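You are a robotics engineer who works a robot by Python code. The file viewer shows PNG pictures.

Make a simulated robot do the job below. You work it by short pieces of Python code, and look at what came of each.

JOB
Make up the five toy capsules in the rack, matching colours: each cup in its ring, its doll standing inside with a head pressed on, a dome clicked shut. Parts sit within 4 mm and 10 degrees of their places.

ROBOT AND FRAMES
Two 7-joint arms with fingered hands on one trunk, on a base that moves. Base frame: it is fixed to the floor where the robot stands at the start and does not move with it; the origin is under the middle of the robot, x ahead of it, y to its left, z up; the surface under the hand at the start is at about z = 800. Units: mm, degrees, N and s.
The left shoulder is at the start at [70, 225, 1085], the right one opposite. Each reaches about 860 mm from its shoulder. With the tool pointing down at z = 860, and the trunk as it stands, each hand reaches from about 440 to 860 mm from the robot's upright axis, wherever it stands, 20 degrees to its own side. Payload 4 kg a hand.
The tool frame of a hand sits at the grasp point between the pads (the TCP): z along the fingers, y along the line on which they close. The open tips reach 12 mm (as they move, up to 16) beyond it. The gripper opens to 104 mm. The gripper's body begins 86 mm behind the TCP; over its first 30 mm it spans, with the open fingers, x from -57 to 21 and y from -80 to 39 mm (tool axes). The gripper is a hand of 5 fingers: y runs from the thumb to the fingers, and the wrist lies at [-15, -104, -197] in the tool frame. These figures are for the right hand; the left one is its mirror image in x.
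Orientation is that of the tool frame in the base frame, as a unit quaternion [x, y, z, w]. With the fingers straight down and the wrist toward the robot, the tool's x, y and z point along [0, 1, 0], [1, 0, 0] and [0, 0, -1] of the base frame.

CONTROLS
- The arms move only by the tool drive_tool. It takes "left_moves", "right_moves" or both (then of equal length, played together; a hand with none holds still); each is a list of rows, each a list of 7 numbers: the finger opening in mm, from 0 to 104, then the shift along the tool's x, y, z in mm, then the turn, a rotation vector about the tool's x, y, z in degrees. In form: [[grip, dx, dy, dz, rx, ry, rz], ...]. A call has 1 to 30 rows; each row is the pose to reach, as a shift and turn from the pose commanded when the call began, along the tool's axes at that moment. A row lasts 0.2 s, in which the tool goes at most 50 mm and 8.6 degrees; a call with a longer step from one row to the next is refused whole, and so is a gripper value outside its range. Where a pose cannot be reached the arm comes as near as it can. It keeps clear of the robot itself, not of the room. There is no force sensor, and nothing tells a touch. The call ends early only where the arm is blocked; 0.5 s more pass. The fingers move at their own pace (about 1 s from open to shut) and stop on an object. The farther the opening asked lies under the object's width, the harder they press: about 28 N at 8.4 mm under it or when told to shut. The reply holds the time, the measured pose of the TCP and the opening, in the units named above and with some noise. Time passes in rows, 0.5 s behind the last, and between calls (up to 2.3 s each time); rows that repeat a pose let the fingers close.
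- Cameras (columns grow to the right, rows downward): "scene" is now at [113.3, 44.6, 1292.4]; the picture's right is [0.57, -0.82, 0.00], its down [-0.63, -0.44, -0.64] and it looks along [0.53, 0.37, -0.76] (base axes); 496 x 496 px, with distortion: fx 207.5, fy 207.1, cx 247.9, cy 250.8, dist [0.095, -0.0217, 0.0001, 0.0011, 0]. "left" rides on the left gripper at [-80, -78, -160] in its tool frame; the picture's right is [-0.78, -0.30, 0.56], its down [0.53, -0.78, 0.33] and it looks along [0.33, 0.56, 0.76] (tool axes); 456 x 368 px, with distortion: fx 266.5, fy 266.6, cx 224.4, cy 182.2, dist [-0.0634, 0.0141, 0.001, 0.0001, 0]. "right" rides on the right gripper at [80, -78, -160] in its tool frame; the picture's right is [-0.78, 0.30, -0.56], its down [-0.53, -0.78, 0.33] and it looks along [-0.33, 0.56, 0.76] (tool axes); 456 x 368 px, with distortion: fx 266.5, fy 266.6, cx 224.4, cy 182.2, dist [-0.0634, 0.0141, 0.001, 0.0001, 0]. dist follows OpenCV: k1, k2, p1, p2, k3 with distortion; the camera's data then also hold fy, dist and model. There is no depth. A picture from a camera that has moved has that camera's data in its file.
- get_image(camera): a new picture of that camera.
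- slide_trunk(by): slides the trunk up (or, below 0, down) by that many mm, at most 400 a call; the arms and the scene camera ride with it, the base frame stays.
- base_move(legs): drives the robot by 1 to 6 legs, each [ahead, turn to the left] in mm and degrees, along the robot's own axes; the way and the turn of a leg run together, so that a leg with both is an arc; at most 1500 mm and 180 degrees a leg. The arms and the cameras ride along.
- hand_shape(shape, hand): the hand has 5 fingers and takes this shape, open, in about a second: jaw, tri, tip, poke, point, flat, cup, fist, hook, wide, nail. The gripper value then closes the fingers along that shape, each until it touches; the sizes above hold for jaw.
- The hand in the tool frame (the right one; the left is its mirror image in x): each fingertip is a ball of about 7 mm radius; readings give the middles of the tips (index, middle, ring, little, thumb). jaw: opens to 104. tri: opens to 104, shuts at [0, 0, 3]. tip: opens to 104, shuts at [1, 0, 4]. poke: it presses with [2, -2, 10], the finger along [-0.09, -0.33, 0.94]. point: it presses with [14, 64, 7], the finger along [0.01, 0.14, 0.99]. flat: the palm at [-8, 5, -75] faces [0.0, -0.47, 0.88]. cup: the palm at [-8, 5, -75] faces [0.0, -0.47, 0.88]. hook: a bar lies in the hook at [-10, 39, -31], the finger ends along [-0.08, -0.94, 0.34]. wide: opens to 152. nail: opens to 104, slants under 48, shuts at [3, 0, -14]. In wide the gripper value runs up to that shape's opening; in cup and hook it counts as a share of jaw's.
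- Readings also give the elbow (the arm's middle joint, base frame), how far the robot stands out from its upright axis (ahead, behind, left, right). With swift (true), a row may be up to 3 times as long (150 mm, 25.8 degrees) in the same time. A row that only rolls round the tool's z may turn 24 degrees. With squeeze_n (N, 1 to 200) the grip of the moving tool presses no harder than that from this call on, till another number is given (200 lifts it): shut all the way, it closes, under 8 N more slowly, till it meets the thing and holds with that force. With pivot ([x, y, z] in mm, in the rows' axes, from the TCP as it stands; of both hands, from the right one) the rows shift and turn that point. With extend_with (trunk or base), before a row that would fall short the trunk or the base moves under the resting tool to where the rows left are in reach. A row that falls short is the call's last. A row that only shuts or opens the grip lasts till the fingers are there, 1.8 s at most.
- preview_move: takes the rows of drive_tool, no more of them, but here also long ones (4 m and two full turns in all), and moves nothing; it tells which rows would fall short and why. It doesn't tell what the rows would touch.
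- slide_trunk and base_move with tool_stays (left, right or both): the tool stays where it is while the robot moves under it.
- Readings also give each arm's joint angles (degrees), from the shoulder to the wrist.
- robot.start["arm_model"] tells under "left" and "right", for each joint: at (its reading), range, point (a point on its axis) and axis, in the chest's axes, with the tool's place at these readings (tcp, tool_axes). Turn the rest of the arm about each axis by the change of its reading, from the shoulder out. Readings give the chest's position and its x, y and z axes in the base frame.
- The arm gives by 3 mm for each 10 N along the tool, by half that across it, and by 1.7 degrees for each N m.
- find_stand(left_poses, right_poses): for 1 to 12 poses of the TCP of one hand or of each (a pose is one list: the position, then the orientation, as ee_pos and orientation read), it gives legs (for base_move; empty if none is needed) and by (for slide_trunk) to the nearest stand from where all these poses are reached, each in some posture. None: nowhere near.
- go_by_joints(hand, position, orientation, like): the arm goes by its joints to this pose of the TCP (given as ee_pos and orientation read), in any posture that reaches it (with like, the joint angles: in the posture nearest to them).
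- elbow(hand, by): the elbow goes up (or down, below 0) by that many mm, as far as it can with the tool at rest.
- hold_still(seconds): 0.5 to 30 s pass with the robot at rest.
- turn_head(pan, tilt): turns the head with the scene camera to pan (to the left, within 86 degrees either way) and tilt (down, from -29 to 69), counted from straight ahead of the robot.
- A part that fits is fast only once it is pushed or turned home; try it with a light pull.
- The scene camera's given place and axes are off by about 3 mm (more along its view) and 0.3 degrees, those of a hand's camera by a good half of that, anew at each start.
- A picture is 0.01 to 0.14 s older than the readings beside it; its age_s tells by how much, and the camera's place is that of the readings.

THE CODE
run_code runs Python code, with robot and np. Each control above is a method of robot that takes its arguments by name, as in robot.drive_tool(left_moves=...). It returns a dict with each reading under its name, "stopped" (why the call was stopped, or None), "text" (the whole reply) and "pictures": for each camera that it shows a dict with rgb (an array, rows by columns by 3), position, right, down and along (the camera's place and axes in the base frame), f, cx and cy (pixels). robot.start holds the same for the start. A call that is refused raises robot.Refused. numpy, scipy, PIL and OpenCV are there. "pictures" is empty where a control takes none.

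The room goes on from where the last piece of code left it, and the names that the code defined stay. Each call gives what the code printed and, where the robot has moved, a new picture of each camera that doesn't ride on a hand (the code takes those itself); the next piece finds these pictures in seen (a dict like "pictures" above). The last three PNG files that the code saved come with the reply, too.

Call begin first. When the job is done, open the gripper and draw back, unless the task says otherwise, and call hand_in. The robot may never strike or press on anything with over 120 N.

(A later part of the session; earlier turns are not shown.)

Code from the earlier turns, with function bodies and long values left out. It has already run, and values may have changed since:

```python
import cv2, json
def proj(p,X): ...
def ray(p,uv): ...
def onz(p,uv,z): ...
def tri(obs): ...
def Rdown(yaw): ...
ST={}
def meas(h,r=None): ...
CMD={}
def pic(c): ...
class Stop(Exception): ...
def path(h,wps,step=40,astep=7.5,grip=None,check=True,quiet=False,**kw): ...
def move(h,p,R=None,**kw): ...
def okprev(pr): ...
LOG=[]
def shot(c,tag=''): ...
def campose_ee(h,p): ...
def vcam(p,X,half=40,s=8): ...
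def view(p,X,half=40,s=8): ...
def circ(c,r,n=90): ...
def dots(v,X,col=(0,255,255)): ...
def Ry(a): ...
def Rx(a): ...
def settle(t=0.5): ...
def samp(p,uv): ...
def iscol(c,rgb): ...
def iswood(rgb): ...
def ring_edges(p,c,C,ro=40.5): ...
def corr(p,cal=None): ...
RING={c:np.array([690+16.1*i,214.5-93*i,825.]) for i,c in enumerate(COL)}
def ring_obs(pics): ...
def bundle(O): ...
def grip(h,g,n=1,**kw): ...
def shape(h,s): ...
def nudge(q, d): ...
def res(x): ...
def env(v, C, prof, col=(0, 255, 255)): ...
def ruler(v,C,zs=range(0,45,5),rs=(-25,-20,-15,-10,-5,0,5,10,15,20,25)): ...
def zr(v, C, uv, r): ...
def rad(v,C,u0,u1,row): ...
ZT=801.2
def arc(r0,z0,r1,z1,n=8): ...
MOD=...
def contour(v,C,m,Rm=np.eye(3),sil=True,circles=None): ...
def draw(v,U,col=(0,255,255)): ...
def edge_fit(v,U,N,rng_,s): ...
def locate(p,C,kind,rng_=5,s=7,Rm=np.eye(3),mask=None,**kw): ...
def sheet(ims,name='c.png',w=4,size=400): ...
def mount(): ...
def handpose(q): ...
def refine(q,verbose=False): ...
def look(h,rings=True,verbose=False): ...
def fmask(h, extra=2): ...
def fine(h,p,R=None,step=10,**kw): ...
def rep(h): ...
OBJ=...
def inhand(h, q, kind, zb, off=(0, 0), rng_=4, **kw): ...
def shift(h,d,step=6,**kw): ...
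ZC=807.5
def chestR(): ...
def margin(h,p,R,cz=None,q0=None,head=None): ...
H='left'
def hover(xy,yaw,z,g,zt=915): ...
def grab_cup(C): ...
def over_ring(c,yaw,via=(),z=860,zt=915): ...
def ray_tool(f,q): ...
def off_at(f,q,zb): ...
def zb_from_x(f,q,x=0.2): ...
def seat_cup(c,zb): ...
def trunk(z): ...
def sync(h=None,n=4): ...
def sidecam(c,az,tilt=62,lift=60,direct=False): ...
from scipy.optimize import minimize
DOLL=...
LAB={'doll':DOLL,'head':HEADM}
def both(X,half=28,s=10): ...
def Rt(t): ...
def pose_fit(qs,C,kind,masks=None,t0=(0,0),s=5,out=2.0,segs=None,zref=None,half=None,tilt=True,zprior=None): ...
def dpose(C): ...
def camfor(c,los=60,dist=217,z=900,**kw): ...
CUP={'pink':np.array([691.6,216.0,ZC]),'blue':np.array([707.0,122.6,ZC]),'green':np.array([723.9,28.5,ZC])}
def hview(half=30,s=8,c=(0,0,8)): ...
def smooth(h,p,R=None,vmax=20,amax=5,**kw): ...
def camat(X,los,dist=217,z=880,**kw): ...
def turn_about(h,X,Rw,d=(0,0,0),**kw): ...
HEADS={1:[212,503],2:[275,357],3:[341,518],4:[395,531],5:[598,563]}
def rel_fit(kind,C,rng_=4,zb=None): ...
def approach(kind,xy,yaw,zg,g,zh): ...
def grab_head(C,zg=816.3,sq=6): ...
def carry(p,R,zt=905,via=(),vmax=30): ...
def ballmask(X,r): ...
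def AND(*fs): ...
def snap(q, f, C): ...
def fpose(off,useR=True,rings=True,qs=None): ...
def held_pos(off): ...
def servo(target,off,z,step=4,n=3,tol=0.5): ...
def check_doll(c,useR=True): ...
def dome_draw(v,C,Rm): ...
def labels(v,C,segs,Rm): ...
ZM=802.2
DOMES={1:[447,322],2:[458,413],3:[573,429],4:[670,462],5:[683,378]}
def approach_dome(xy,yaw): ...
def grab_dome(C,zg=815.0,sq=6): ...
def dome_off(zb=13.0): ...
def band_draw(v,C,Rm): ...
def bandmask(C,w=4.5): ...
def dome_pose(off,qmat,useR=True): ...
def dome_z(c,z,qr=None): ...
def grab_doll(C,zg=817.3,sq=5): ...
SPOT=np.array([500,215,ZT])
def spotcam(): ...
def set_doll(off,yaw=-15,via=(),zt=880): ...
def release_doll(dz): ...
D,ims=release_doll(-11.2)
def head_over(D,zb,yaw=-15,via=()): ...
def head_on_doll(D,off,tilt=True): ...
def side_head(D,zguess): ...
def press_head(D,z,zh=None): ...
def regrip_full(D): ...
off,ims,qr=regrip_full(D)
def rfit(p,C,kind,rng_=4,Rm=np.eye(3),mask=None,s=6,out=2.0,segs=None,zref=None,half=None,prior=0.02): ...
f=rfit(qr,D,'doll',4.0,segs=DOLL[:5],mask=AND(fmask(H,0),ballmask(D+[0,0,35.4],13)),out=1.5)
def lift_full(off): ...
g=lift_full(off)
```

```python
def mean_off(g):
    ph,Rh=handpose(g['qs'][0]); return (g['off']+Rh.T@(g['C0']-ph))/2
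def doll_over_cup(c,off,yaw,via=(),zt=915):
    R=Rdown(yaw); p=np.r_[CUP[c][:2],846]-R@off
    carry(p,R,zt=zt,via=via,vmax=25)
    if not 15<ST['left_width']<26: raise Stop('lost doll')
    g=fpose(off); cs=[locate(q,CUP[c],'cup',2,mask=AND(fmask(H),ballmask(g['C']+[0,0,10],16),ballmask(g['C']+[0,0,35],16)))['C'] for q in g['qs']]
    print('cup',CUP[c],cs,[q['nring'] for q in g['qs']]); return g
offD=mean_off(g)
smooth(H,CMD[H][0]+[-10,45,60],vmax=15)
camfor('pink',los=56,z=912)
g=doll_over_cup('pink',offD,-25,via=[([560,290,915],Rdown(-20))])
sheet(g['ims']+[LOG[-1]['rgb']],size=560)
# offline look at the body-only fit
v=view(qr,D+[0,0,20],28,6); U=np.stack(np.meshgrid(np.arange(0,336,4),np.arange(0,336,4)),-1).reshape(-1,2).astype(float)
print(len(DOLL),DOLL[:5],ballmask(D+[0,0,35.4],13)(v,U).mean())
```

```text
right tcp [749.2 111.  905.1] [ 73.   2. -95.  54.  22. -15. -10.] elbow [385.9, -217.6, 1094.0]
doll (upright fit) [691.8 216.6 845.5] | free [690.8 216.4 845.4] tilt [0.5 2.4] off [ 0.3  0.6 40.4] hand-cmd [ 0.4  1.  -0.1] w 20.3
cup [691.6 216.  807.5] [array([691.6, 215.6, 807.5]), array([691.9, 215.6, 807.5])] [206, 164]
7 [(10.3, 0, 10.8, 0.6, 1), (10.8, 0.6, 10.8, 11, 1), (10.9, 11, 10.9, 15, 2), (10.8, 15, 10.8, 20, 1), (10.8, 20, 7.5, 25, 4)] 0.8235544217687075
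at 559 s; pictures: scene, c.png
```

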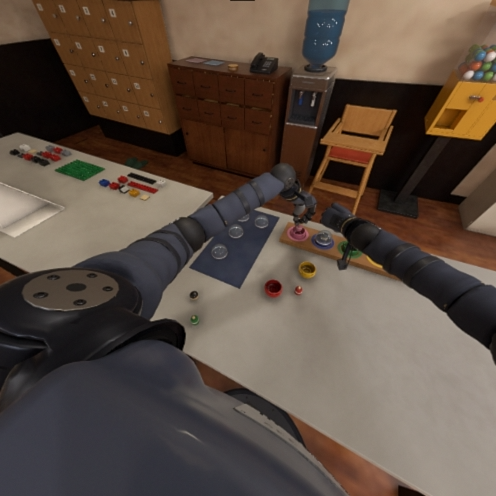

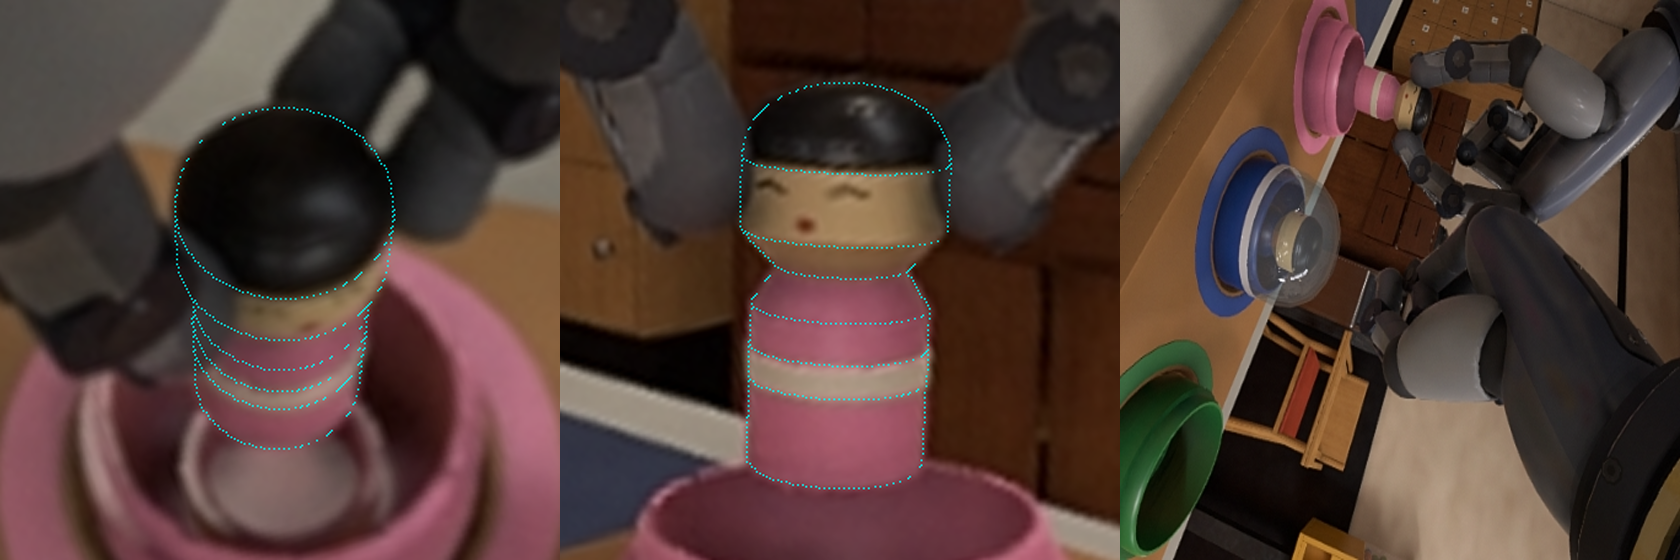

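```python
def seat_doll(c,g,useR=True):
    off=0.7*g['off']+0.3*(2*mean_off(g)-g['off'])
    turn_about(H,g['C'],Rt(-0.6*g['t']))
    X,q=servo(CUP[c],off,824.5,step=5); z0=X[2]; c0=CMD[H][0].copy()+np.r_[(CUP[c]-X)[:2]*0.5,0]; ims=[]
    for z in (818,814,811.5):
        fine(H,c0+[0,0,z-z0],step=2); settle(); X,q=held_pos(off); print(z,'held',X,'w',ST['left_width'])
        ims.append(view(look('right') if useR else q,CUP[c]+[0,0,35],35,8)['rgb'])
        if X[2]-z>2.8: sheet(ims); raise Stop('doll catches')
    grip(H,29); settle(); shift(H,[0,0,10],step=3); shift(H,[0,0,30],step=15); settle()
    X,ims2=check_doll(c,useR); return ims[-1:]+ims2[:3]
CUP['pink']=np.array([691.7,215.7,ZC])
sheet(seat_doll('pink',g))
```

```text
held at [691.7 216.2 824.6] vs [0.  0.5] 223
818 held [691.9 215.8 816.9] w 20.4
814 held [692.4 216.4 813.7] w 20.0
811.5 held [692.5 216.2 812.1] w 20.0
head base [690.9 215.8 838. ] rel cup [-0.8  0.1 30.5] cup [array([690.1, 215.7, 807.5]), array([690.3, 215.6, 807.5])]
at 571 s; pictures: scene, c.png
```

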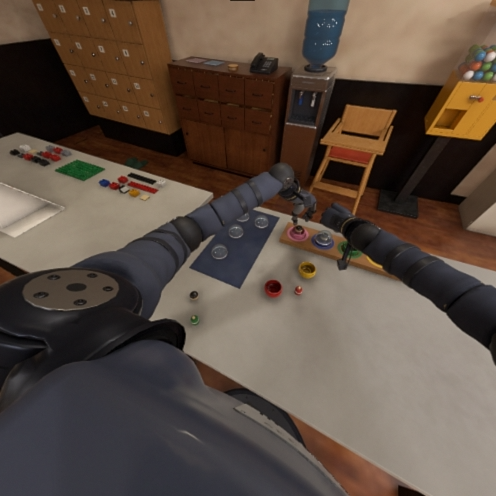

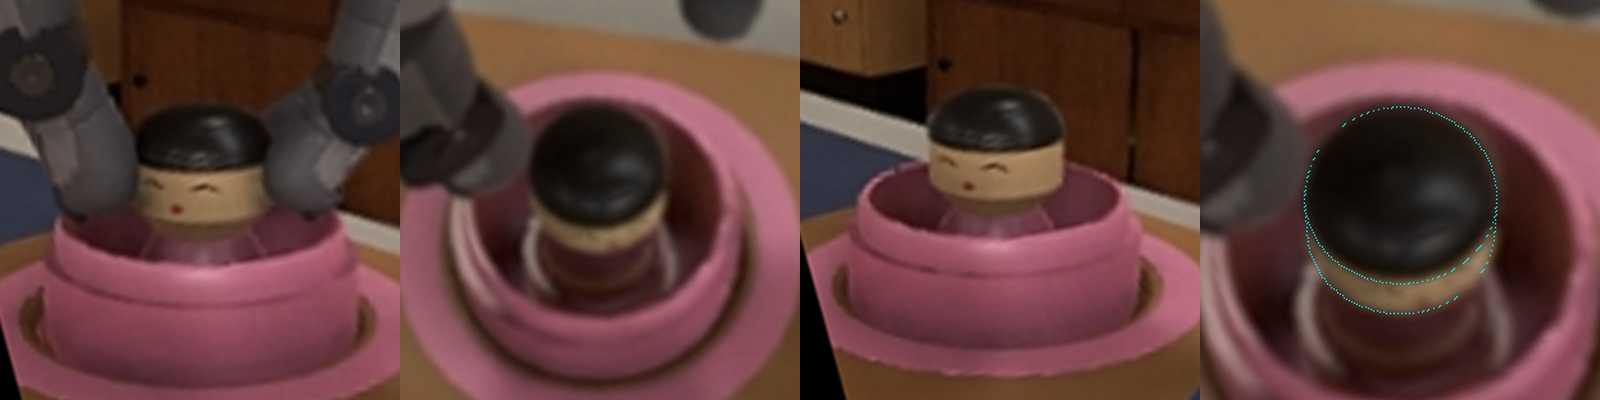

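```python
CUP['pink']=np.array([690.3,215.6,ZC])
def approach_dome(xy,yaw,dosync=True):
    hover(xy,yaw,868,72)
    if dosync: sync()
    q=look(H,False); f=rfit(q,list(xy)+[ZM],'dome',7,mask=fmask(H,1),s=3.5,prior=0); C=f['C']; print('dome',C,'score %.2f'%f['score'])
    fine(H,[C[0],C[1],853]); settle(); q=look(H,False); f2=rfit(q,C,'dome',2.5,mask=fmask(H,1),s=4); print('dome',f2['C'])
    return (f['C']+f2['C'])/2,[f['im'],f2['im']]
move(H,[630,320,915],Rdown(0),quiet=True)
C,ims=approach_dome(DOMES[4],25)
sheet(ims+[LOG[-1]['rgb']],size=500)
```

```text
hover [670.4 463.2 866.6] w 71.3 q [ 47  44 -33  67  34 -66  34] chest 1190.5
sync left [-0.3 -0.8 -0.3] [-0.21, -0.02, 0.26] sd [0.6 0.6 0.9]
dome [666.  464.9 802.2] score 0.60
dome [665.6 463.  802.2]
at 579 s; pictures: scene, c.png
```

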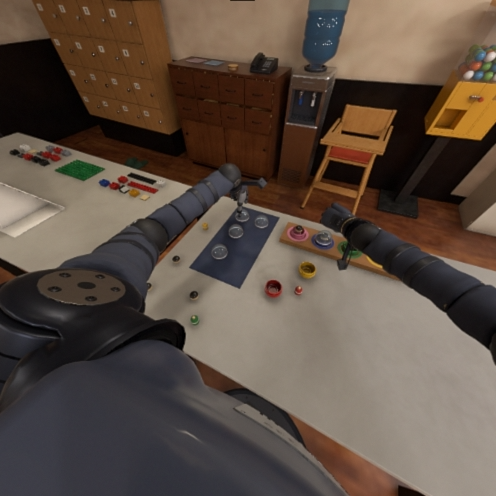

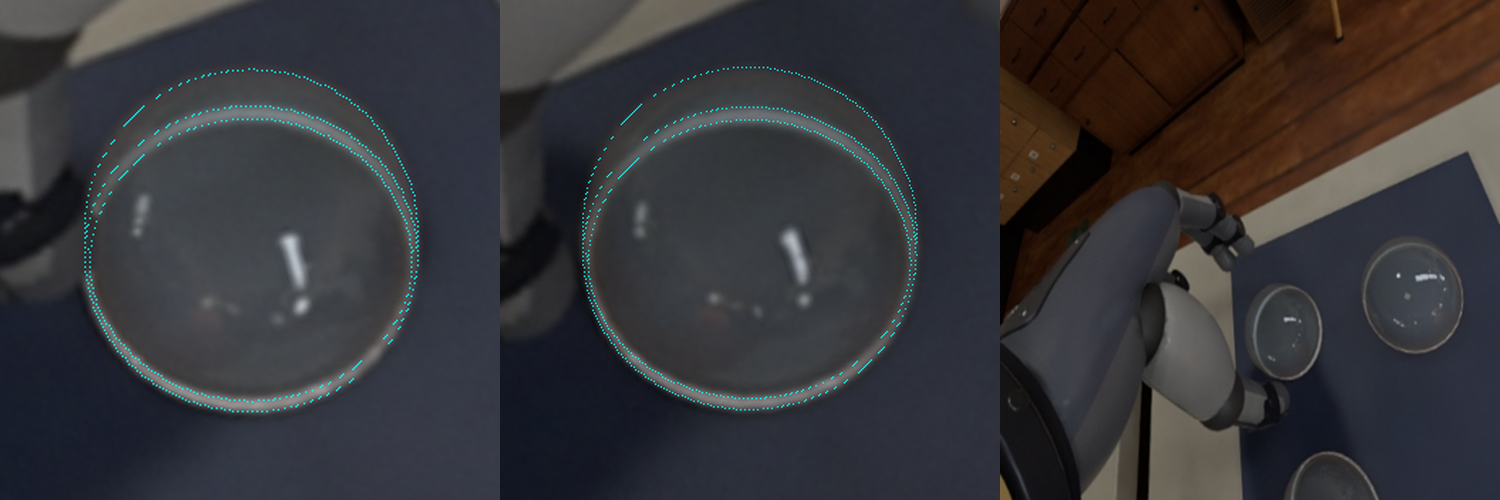

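```python
def dome_over(c,zb,yaw=-25,via=(),useR=True):
    if not 44<ST['left_width']<58: raise Stop('no dome')
    off,im0=dome_off(zb); qmat=LOG[-1]
    R=Rdown(yaw); carry(np.r_[CUP[c][:2],868]-R@off,R,zt=905,via=via,vmax=25)
    if not 44<ST['left_width']<58: raise Stop('lost dome')
    g=dome_pose(off,qmat); g['off0']=off; return g
ims,offM=grab_dome(C)
g=dome_over('pink',offM[2]-0.3)
sheet(ims[2:]+g['ims'],size=540)
```

```text
before [ 0.4 -0.2 13. ]
left at [666.1 465.1 814. ] err [ 0.6  1.3 -1. ] w 50.6 tips [[-8.8, 32.0, 4.6], [9.7, 31.1, 3.9], [0.1, -33.7, 3.4]]
left at [665.5 465.3 819.2] err [ 0.   1.5 -0.8] w 50.0 tips [[-8.8, 32.0, 4.6], [7.6, 32.7, 4.3], [1.4, -33.8, 3.3]]
dome off [ 0.4  1.3 12.7] zb by x 12.204752474448213
dome by hand [690.8 216.5 866.9] tri [691.1 216.6 866.7] fit [690.7 216.7 866.8] tilt [0.7 0.8] off [ 0.6  1.1 12.7] hand-cmd [ 0.5  0.8 -1.1] w 50.4
at 595 s; pictures: scene, c.png
```

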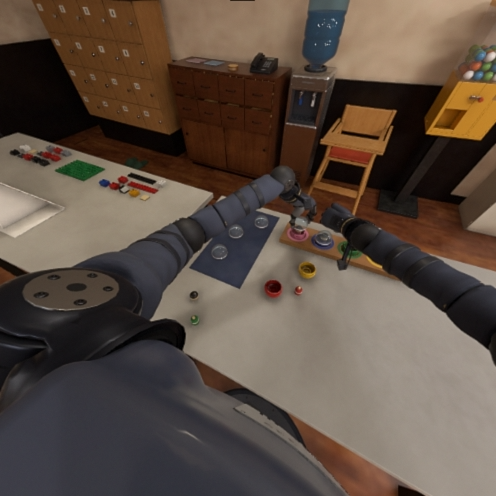

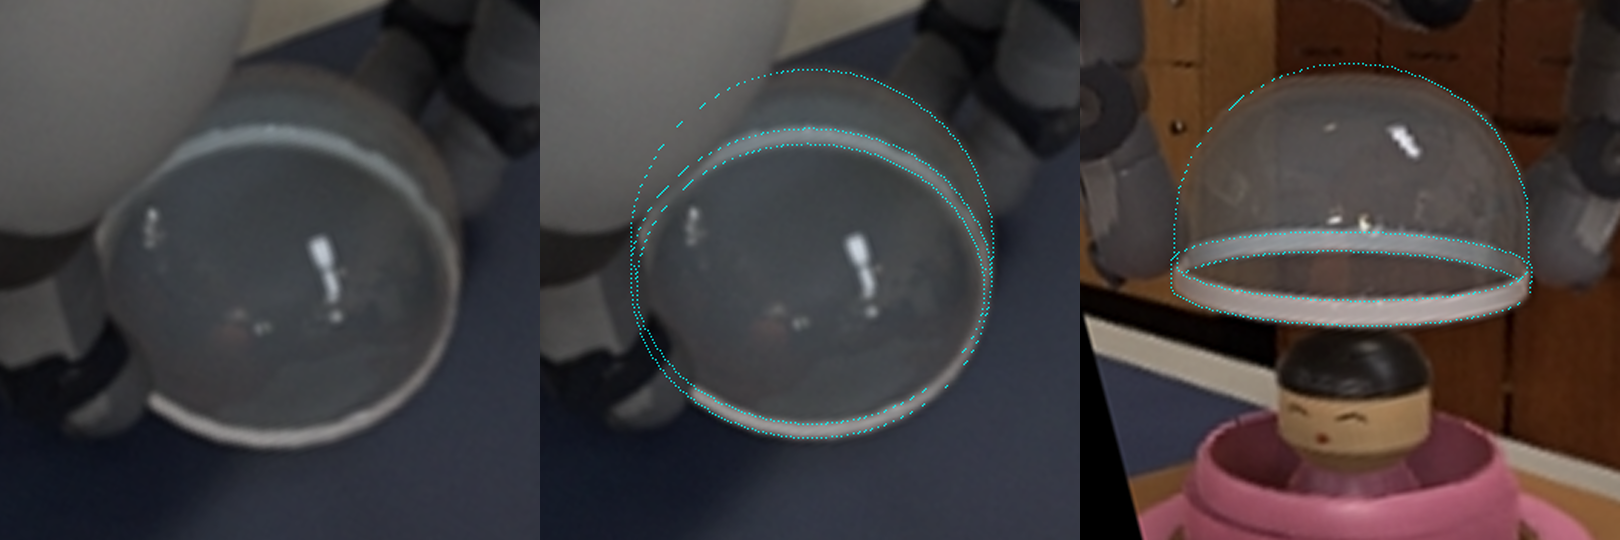

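```python
def click_dome(c,g):
    off=(g['off0']+g['off'])/2
    X,q=servo(CUP[c],off,842,step=5); z0=X[2]; c0=CMD[H][0].copy()+np.r_[(CUP[c]-X)[:2]*0.5,0]; ims=[]
    for z in (838,835,832.5):
        fine(H,c0+[0,0,z-z0],step=1.5); settle(); X,q=held_pos(off); Y,im=dome_z(c,X[2]); print(z,'by hand',X,'seen',Y,'w',ST['left_width'])
        if np.linalg.norm((Y-CUP[c])[:2])>2.5 or Y[2]-z>3.5: sheet([im]); raise Stop('dome catches')
    grip(H,42,squeeze_n=14)
    for z in (829,825.5):
        fine(H,c0+[0,0,z-z0],step=1.5); settle(); X,q=held_pos(off); Y,im=dome_z(c,833); print(z,'by hand',X,'seen',Y,'w',ST['left_width'])
    ims.append(im)
    fine(H,c0+[0,0,832-z0],step=2); fine(H,c0+[0,0,837-z0],step=2); settle(); Y,im=dome_z(c,836.5); print('pull',Y); ims.append(im)
    fine(H,c0+[0,0,832.5-z0],step=2); settle(); Y,im=dome_z(c,833); print('back',Y); ims.append(im)
    return ims
ims=click_dome('pink',g); sheet(ims,size=540)
```

```text
held at [690.5 215.7 842.1] vs [0.2 0.1] 139
838 by hand [689.9 215.8 838.1] seen [690.3 215.6 838. ] w 50.0
835 by hand [689.8 215.7 835.8] seen [690.5 215.5 835.6] w 50.0
832.5 by hand [689.8 214.8 833.3] seen [690.5 215.5 833.4] w 49.7
829 by hand [690.2 215.2 832.4] seen [690.7 215.3 833.5] w 48.4
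825.5 by hand [691.3 214.8 831.3] seen [690.9 215.2 833.4] w 47.7
pull [690.1 215.7 836.5]
back [690.1 215.8 833.7]
at 608 s; pictures: scene, c.png
```

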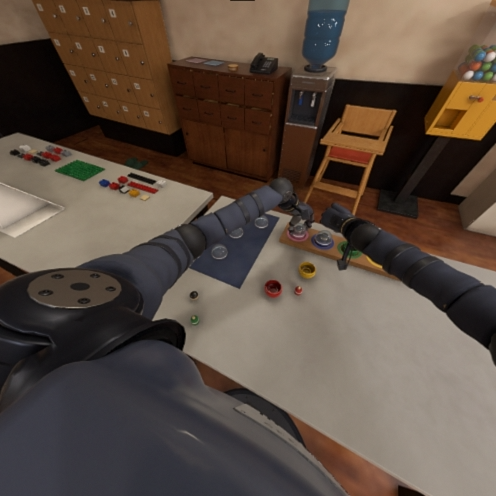

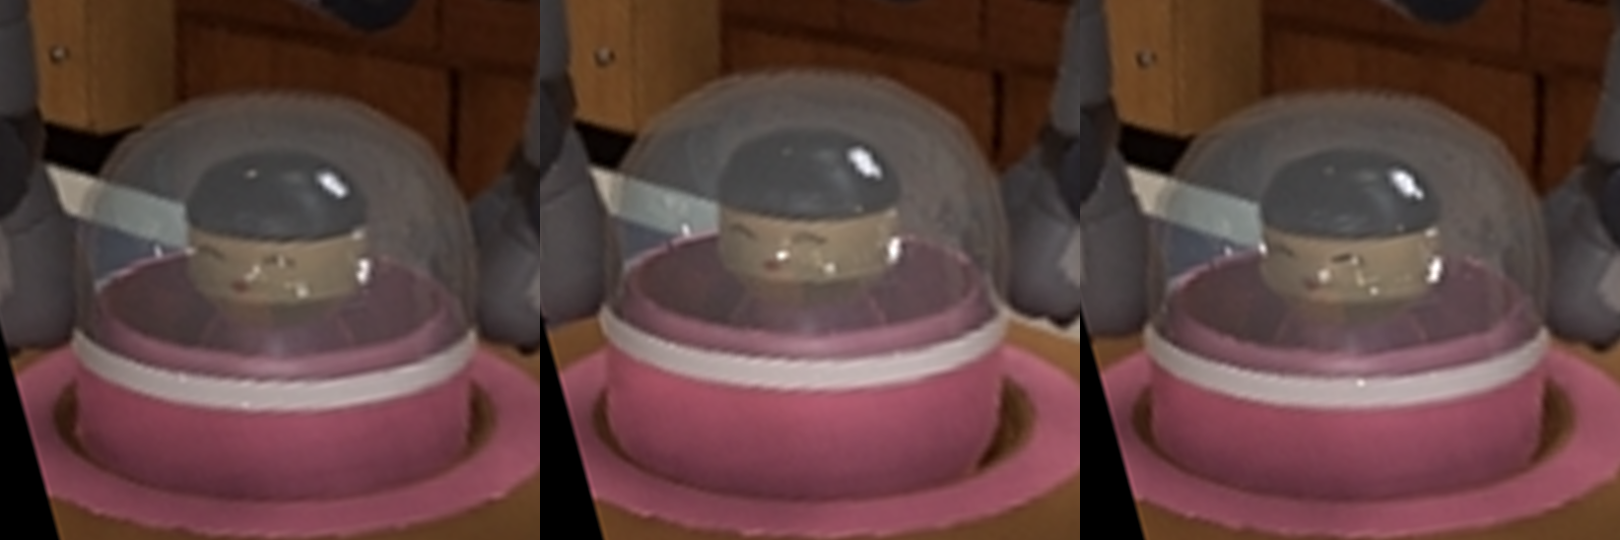

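```python
def leave_dome(c):
    grip(H,70); settle(); shift(H,[0,0,15],step=5); shift(H,[0,0,50],step=20); settle()
    Y,im=dome_z(c,833); print('dome',Y,'ring',RING[c]); return im
im=leave_dome('pink')
move(H,[520,330,930],Rdown(-30),quiet=True,grip=34)
spotcam()
trunk(1320); sync()
print(margin(H,[217,300,817],Rdown(-60))[:2])
C,ims=approach('doll',OBJ['doll_green'],-60,818.5,34,853)
sheet([im]+ims+[LOG[-1]['rgb']])
```

```text
dome [689.9 215.9 833.8] ring [691.1 215.7 821.4]
right tcp [588.6 132.7 876.8] [ 65.  17. -94.  89.   9. -21. -10.] elbow [361.7, -299.7, 1053.5]
trunk [0.7, 0.7, 1320.2] [array([-1.6, -0.7, -1.3]), array([ 1.6,  0.3, -3.3])]
sync left [-2.9 -0.9 -1.4] [0.17, -0.27, 0.22] sd [0.8 1.  0.6]
(np.float64(26.700236146868107), array([-15.9,  82.8, -52.3, 117.3,  60.6,  -3.6, -28. ]))
hover [216.9 299.7 867.1] w 35.8 q [ 16  92 -83 126  44  -4  -6] chest 1320.1
sync left [0.4 1.1 3. ] [0.05, 0.26, -0.29] sd [0.9 0.7 0.4]
doll [215.5 305.5 801.2] score 0.23
doll [215.4 303.6 801.2] off [ 0.9  0.4 51.3]
at 630 s; pictures: scene, c.png
```

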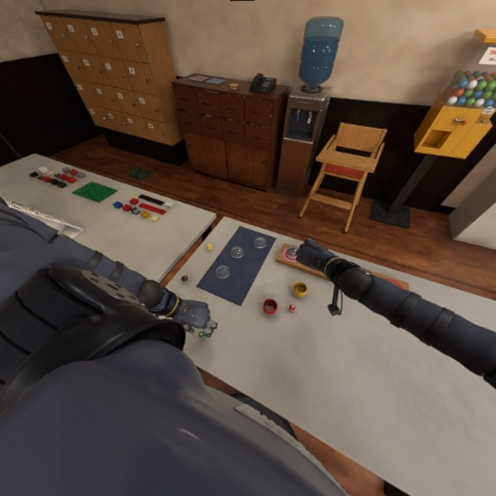

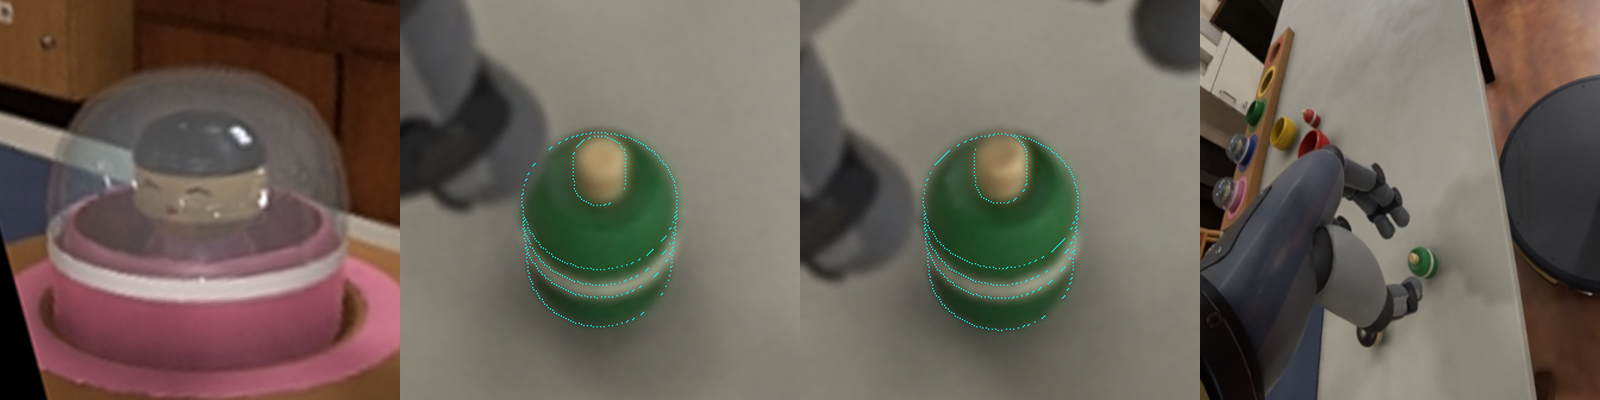

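```python
ims,offB=grab_doll(C)
CMD['right']=meas('right'); spotcam()
def set_doll(off,yaw=-15,via=(),zt=880):
    R=Rdown(yaw); carry(SPOT+[0,0,10]-R@off,R,zt=zt,via=via,vmax=25)
    if ST['left_width']<11: raise Stop('lost')
    ql=look(H,False); qr=look('right',False); ph,Rh=handpose(ql); X=ph+Rh@off
    fs=[rfit(q,X,'doll',3,mask=fmask(H,.5)) for q in (ql,qr)]; X2=tri([(f['v'],f['uv']) for f in fs])[0]-[0,0,20]
    print('doll',X2,'by hand',X,'zb by x',zb_from_x(fs[0],ql,0.4)); return (X+X2)/2,[f['im'] for f in fs]
X,ims2=set_doll(np.array([0.3,1.2,offB[2]]),via=[([380,280,885],Rdown(-40))])
sheet(ims[1:]+ims2)
```

```text
before [ 1.3  0.  16.4]
left at [213.5 303.5 818.2] err [-1.2 -2.4  0.9] w 16.8 tips [[-9.5, 13.6, 4.4], [8.2, 14.7, 4.3], [0.1, -16.6, 2.6]]
left at [213.4 304.1 822.2] err [-1.3 -1.8 -0.1] w 15.9 tips [[-7.9, 13.6, 3.0], [8.2, 14.7, 4.3], [0.1, -16.6, 2.6]]
right tcp [584.5 131.6 880.9] [ 46.  11. -85.  69.  -7.  -7. -13.] elbow [307.3, -266.9, 1096.0]
doll [500.1 214.3 809.3] by hand [499.3 213.1 809.4] zb by x 14.841998464766931
at 648 s; pictures: scene, c.png
```

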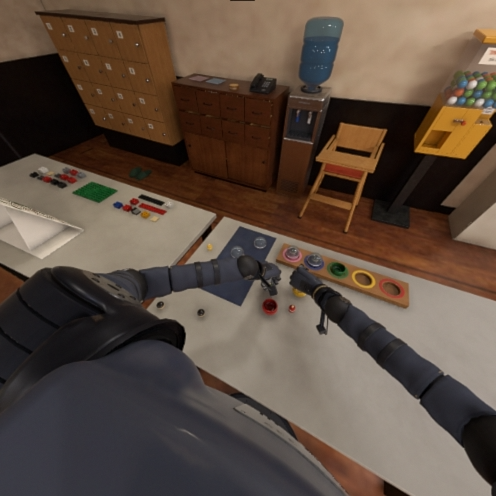

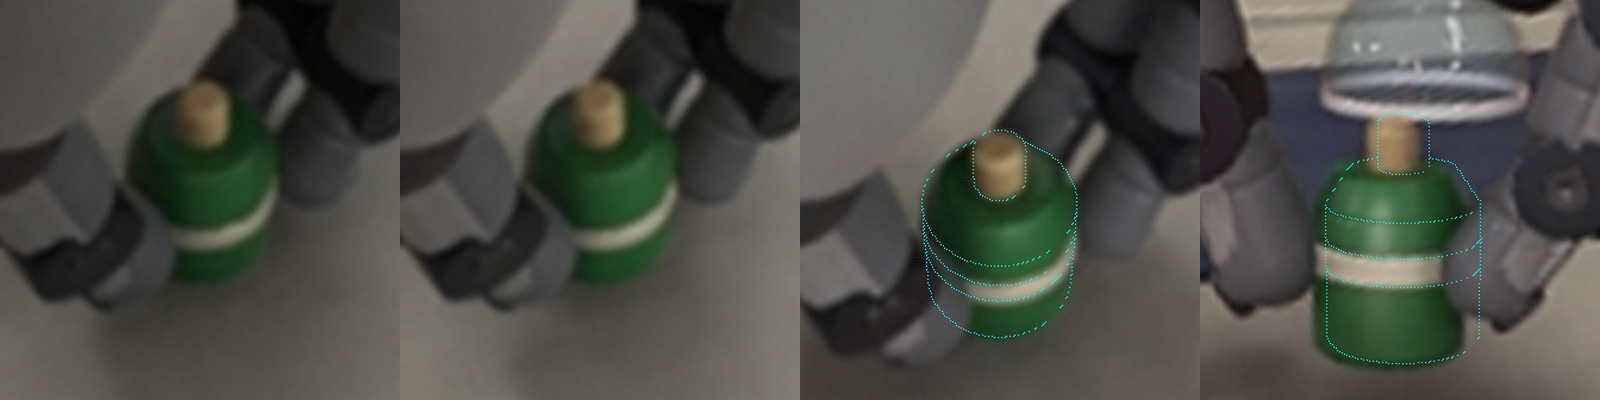

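```python
D,ims=release_doll(ZT-0.5-X[2])
grip(H,40); sync()
C,ims2=approach('head',HEADS[2],-50,816.8,40,845)
sheet(ims+ims2)
```

```text
left at [496.9 213.4 817.4] err [-1.9 -1.6 -1.5] w 17.3 tips [[-8.2, 13.4, 2.5], [9.7, 14.0, 4.2], [-0.9, -17.8, 3.4]]
stands at [498.5 213.9 801.2] [498.7 213.2 801.2]
sync left [-1.  -2.7 -2. ] [-0.74, 0.38, -0.16] sd [0.6 0.6 0.6]
hover [274.9 357.1 858.7] w 37.7 q [-52  96 -13 115  47   5   5] chest 1319.4
sync left [ 1.2 -0.   0.8] [-0.09, 0.11, 0.16] sd [0.8 0.6 0.6]
head [271.4 363.8 801.2] score 0.33
head [271.5 362.8 801.2] off [-2.4  1.4 44.2]
at 666 s; pictures: scene, c.png
```

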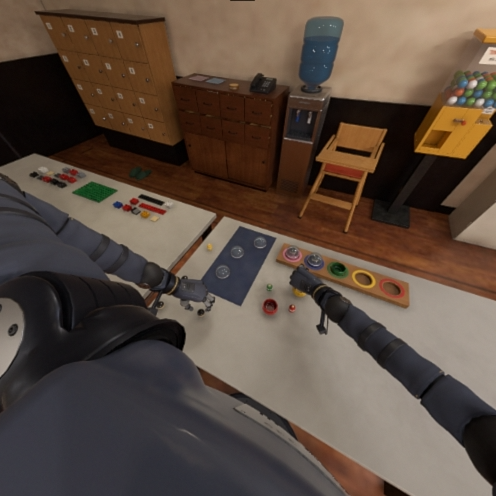

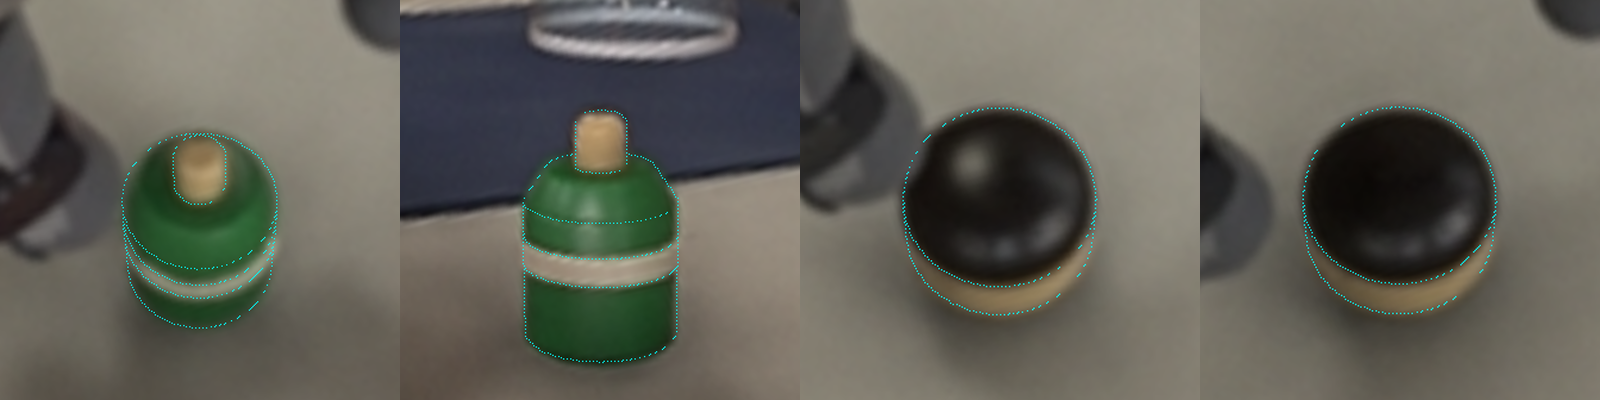

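```python
def grab_head(C,zg=816.6,sq=6):
    R=CMD[H][1]; p=np.r_[C[:2],0]-R[:,1]*1.0
    fine(H,p+[0,0,826],step=8); settle()
    f0=rel_fit('head',C,3); e=R@np.r_[f0['off'][0]-0.4,f0['off'][1]-1.0,0]; print('low',f0['off']); p+=e*0.7
    fine(H,p+[0,0,zg],step=4); settle(); ims=[hview()]
    f0=rel_fit('head',C,3); print('before',f0['off'])
    if np.linalg.norm(f0['off'][:2]-[0.4,1])>3: raise Stop('head off centre')
    grip(H,10,squeeze_n=sq); settle(); rep(H); ims.append(hview())
    fine(H,p+[0,0,zg+5],step=3); settle(1); ims.append(hview())
    return ims,f0['off']
ims,offH=grab_head(C)
g=head_over(D,offH[2])
v=view(g['qs'][1],D+[0,0,36],22,14); dots(v,[D+[0,0,z] for z in np.arange(20,60,1.)])
sheet(g['ims']+[v['rgb']],w=3,size=500)
```

```text
low [-1.2  2.8 24.9]
before [ 0.2  1.3 16.1]
left at [270.  362.2 816.8] err [-0.8 -0.1  0.2] w 20.5 tips [[-7.2, 16.4, 4.0], [9.1, 15.9, 4.3], [0.5, -16.7, 1.9]]
   (fit of head in right at its bound)
head-doll [-3.5  0.2 43.1] (upright [-3.3 -0.1 42.5] ) tilt [2.2 0.1] off [ 0.4  1.6 14.6] hand-cmd [-3.2  0.2 -0.4] w 20.1
   (fit of head in right at its bound)
head-doll [ 0.  -0.6 35.7] (upright [ 0.4 -0.6 35.9] ) tilt [0.2 1.3] off [ 0.5  1.9 16. ] hand-cmd [-3.4 -0.5  1.1] w 20.1
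at 683 s; pictures: scene, c.png
```

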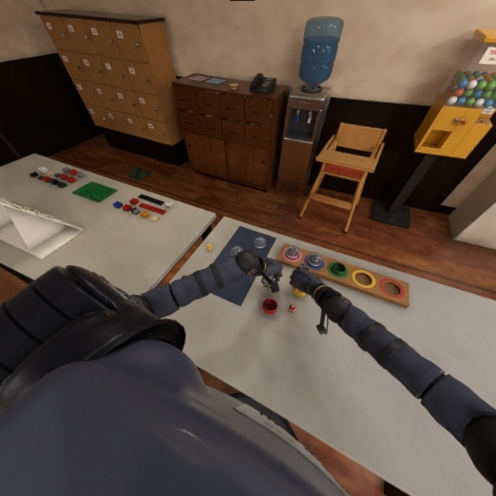

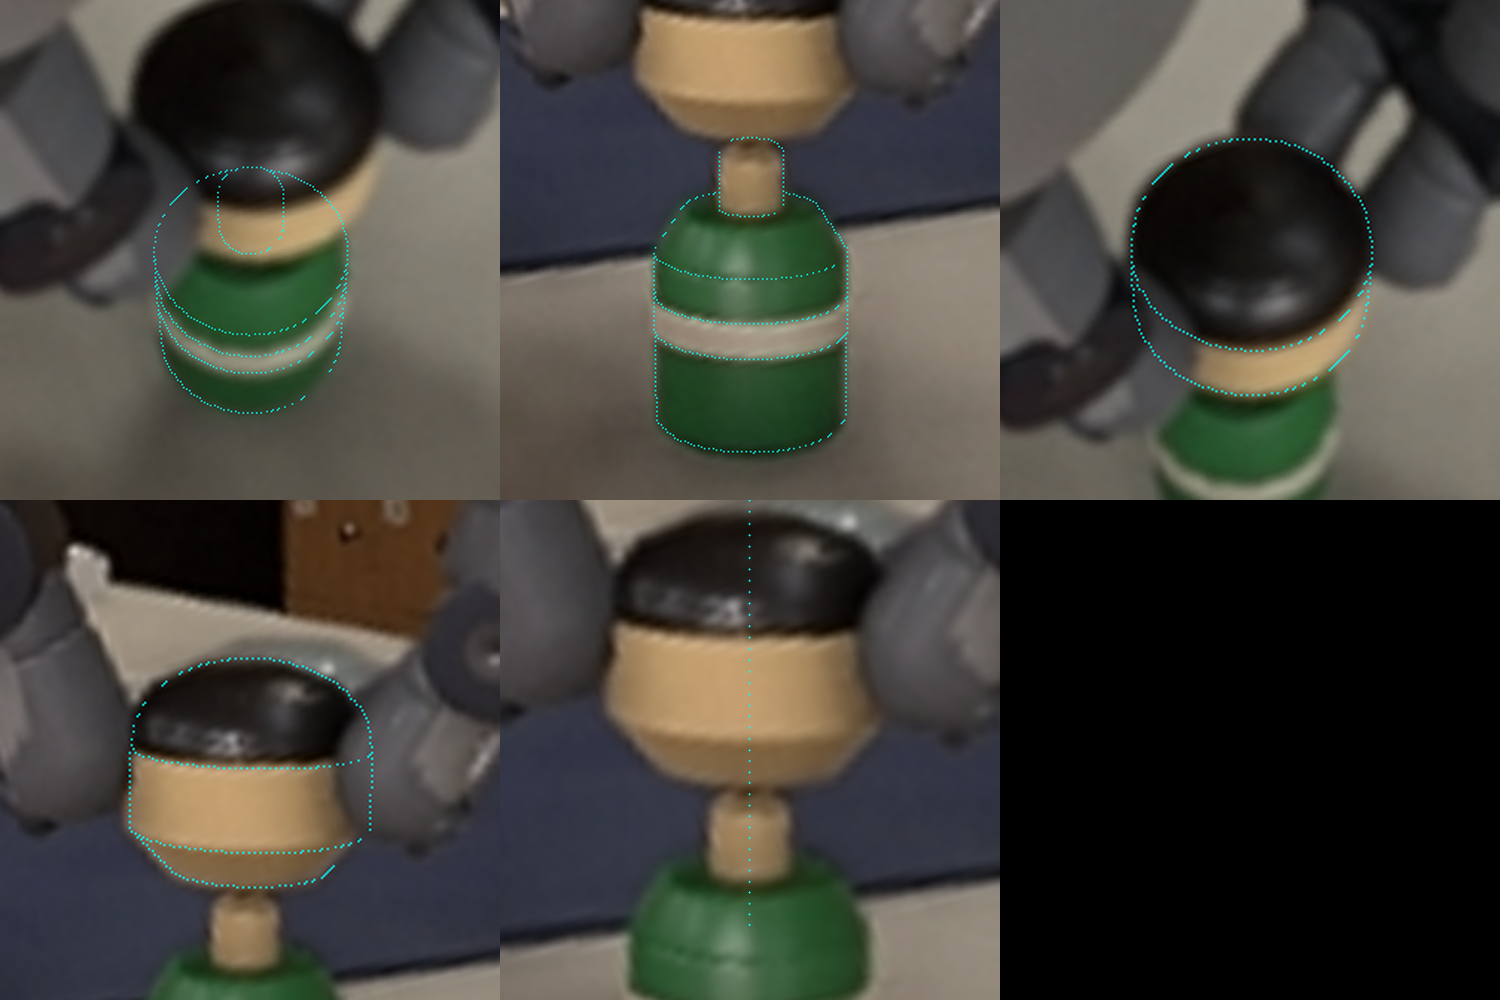

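```python
def press_head(D,g):
    qs=g['qs'][1]; ims=[]; zc=g['e'][2]; zh=zc
    def stepto(zn,st=1.3):
        nonlocal zc,zh
        shift(H,[0,0,zn-zc],step=st); zc=zn; settle()
        q={k:v for k,v in qs.items() if k!='_f'}; q['rgb']=pic('right')['rgb']
        X=D+[0,0,max(zn,min(zh,32)-1.3,25.4)]; f=rfit(q,X,'head',2.5,mask=fmask(H,-1),out=0.8,prior=0.01); d=ray(f['v'],f['uv'])[0]; o=q['position']; t=((X-o)[:2]@d[:2])/(d[:2]@d[:2]); Y=o+t*d-[0,0,12]-D
        zh=Y[2]; ims.append(view(q,D+[0,0,24],30,8)['rgb'])
        print('cmd %.1f'%zn,'head',Y,'give',(meas(H)[0]-CMD[H][0])[2].round(1),'w',ST['left_width'])
        if np.abs(Y[:2]).max()>3.5: sheet(ims[-4:]); raise Stop('head off')
    stepto(30); stepto(27.5)
    if zh>32: sheet(ims); raise Stop('head not entering')
    grip(H,10,squeeze_n=18)
    for zn in (25,22.5,20.5,18.5): stepto(zn)
    while zh>26.4 and zc>15.5: stepto(zc-1.5)
    return ims,zc,zh
shift(H,[0.3,0.4,0]); settle()
ims,zc,zh=press_head(D,g)
sheet(ims,w=3)
```

```text
cmd 30.0 head [ 1.5 -0.4 30.9] give -0.8 w 20.7
   (fit of head in right at its bound)
cmd 27.5 head [ 1.3 -0.4 30.6] give 0.9 w 20.8
cmd 25.0 head [ 1.6 -0.5 28.9] give 2.9 w 18.8
cmd 22.5 head [ 1.9 -0.6 27.7] give 3.5 w 18.8
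cmd 20.5 head [ 1.  -0.3 25.7] give 3.7 w 18.1
cmd 18.5 head [ 2.3 -0.7 25.2] give 5.1 w 18.1
at 692 s; pictures: scene, c.png
```

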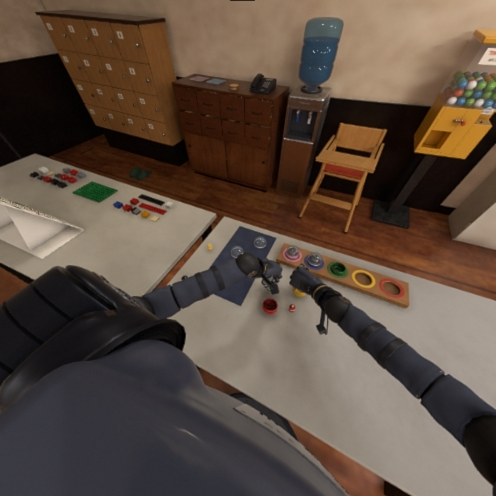

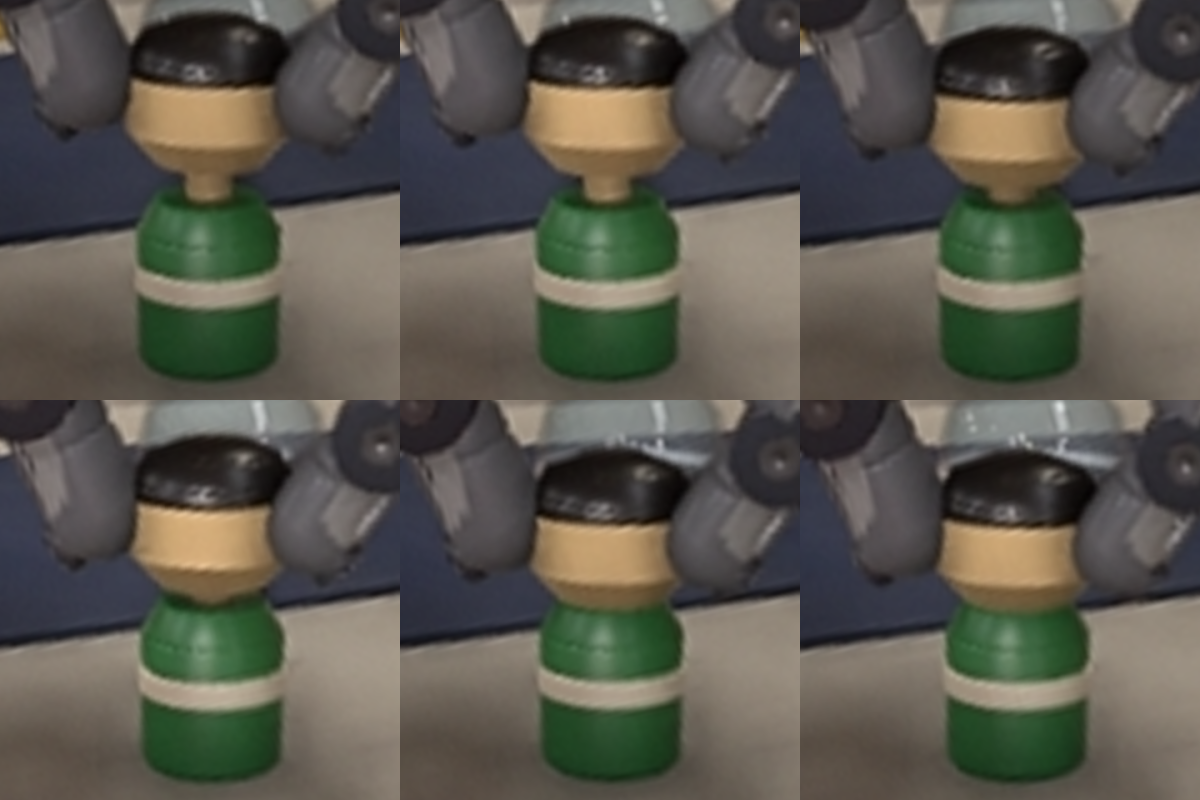

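```python
off,ims,qr=regrip_full(D)
g=lift_full(off); offD=mean_off(g); ims+=g['ims']
smooth(H,[490,270,1050],vmax=25)
move('right',CMD['right'][0]+[0,-80,190],quiet=True)
trunk(1185); sync(); CMD['right']=meas('right')
print(ST['left_joint angles'],ST['left_width'])
sheet(ims)
```

```text
doll [500.4 215.1 801.2] [501.6 215.9 801.2] off [ 1.4  2.1 41.3]
left at [501.2 214.  840.1] err [ 0.3 -0.3 -1.3] w 19.9 tips [[-9.2, 15.7, 4.3], [8.4, 15.9, 3.8], [-0.3, -18.2, 2.1]]
doll (upright fit) [500.4 215.4 807.1] | free [499.5 215.  807. ] tilt [-1.1  2.5] off [ 0.2  0.1 39.9] hand-cmd [-1.5  0.4  0.5] w 19.0
trunk [-0.4, -0.1, 1184.2] [array([-2.1, -2. ,  0.4]), array([ 0.9, -4.9,  1. ])]
sync left [-2.6 -1.  -0.1] [0.11, 0.02, 0.02] sd [0.6 0.8 0.6]
[17.9, 45.5, -12.2, 122.7, 44.3, -84.6, 18.0] 19.1
at 711 s; pictures: scene, c.png
```

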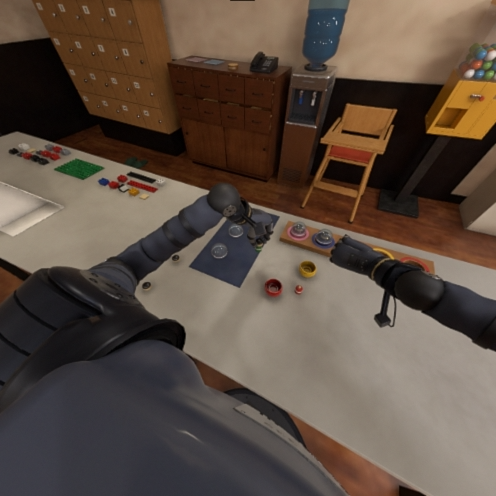

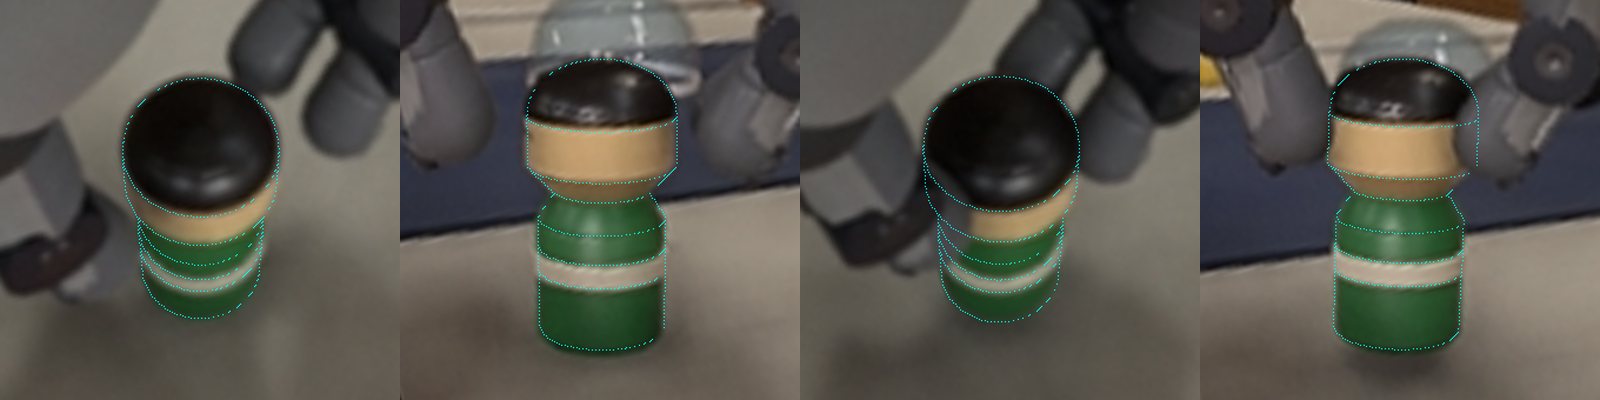

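```python
if not 15<ST['left_width']<26: raise Stop('lost doll')
camfor('green',los=58)
g=doll_over_cup('green',offD,-28,via=[([600,170,925],Rdown(-25))],zt=925)
print(ST['left_joint angles'])
sheet(g['ims']+[LOG[-1]['rgb']],size=560)
```

```text
right tcp [785.7 -73.9 896.1] [  81.   22. -110.   57.   30.    6.   -8.] elbow [378.4, -331.1, 1126.1]
doll (upright fit) [725.3  26.6 845. ] | free [724.6  25.8 844.8] tilt [-2.1  1.6] off [-0.6  0.9 39.9] hand-cmd [ 0.8 -1.5 -1.1] w 19.5
cup [723.9  28.5 807.5] [array([723.9,  28.5, 807.5]), array([723.9,  28.2, 807.5])] [250, 247]
[59.6, 1.9, -37.8, 52.0, 33.5, -65.3, 0.0]
at 723 s; pictures: scene, c.png
```

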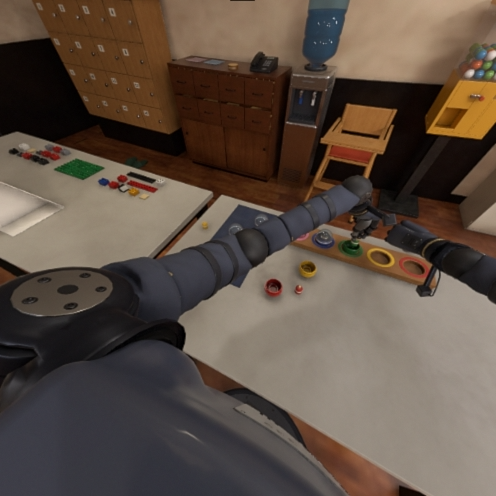

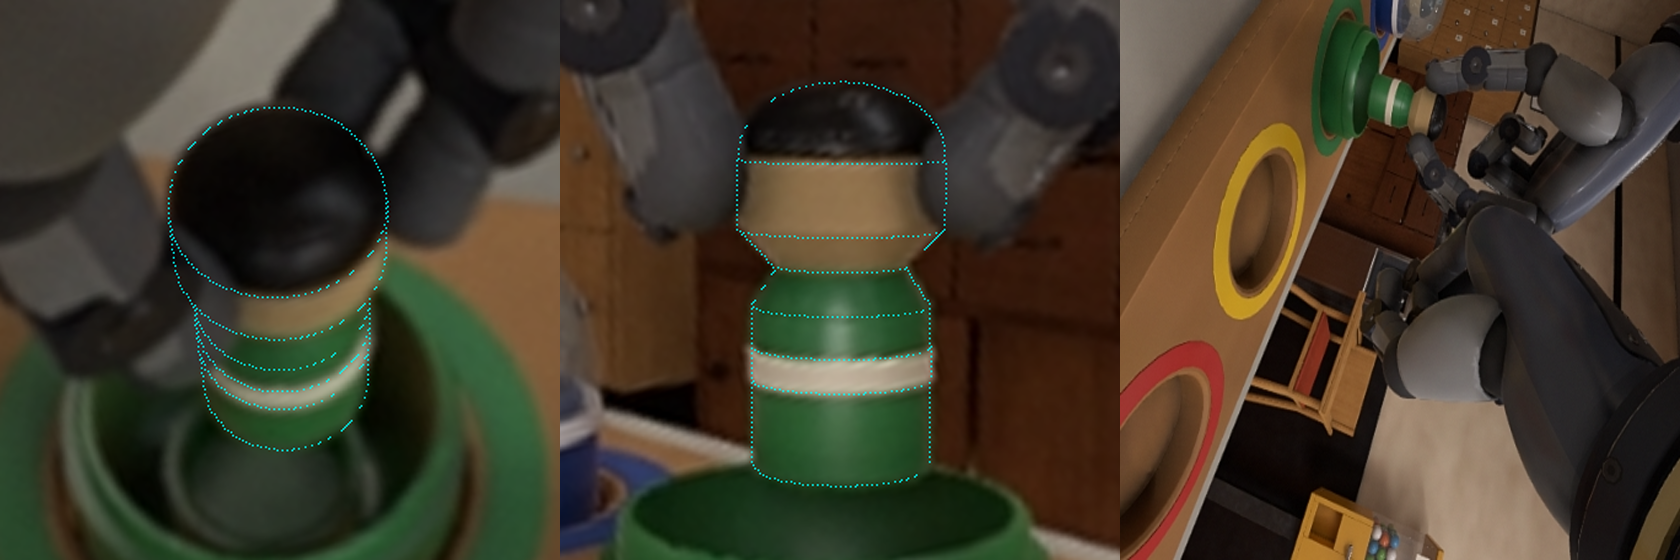

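```python
ims=seat_doll('green',g)
move(H,[620,200,925],Rdown(-15),quiet=True)
C,ims2=approach_dome(DOMES[5],10)
sheet(ims[:3]+ims2,w=5,size=330)
```

```text
held at [724.2  28.2 825.4] vs [ 0.3 -0.3] 211
818 held [723.6  28.4 818.8] w 19.5
814 held [724.   27.7 814. ] w 20.0
811.5 held [723.5  27.3 812.2] w 20.5
head base [724.1  27.5 838.1] rel cup [ 0.2 -1.  30.6] cup [array([723.7,  28. , 807.5]), array([723.5,  27.7, 807.5])]
hover [683.1 376.8 868.8] w 72.6 q [ 43  33 -21  72  29 -71  17] chest 1183.8
sync left [ 1.6 -1.2  0.3] [-0.1, -0.05, -0.2] sd [0.6 0.4 0.7]
dome [680.3 375.7 802.2] score 0.65
dome [681.1 374.8 802.2]
at 745 s; pictures: scene, c.png
```

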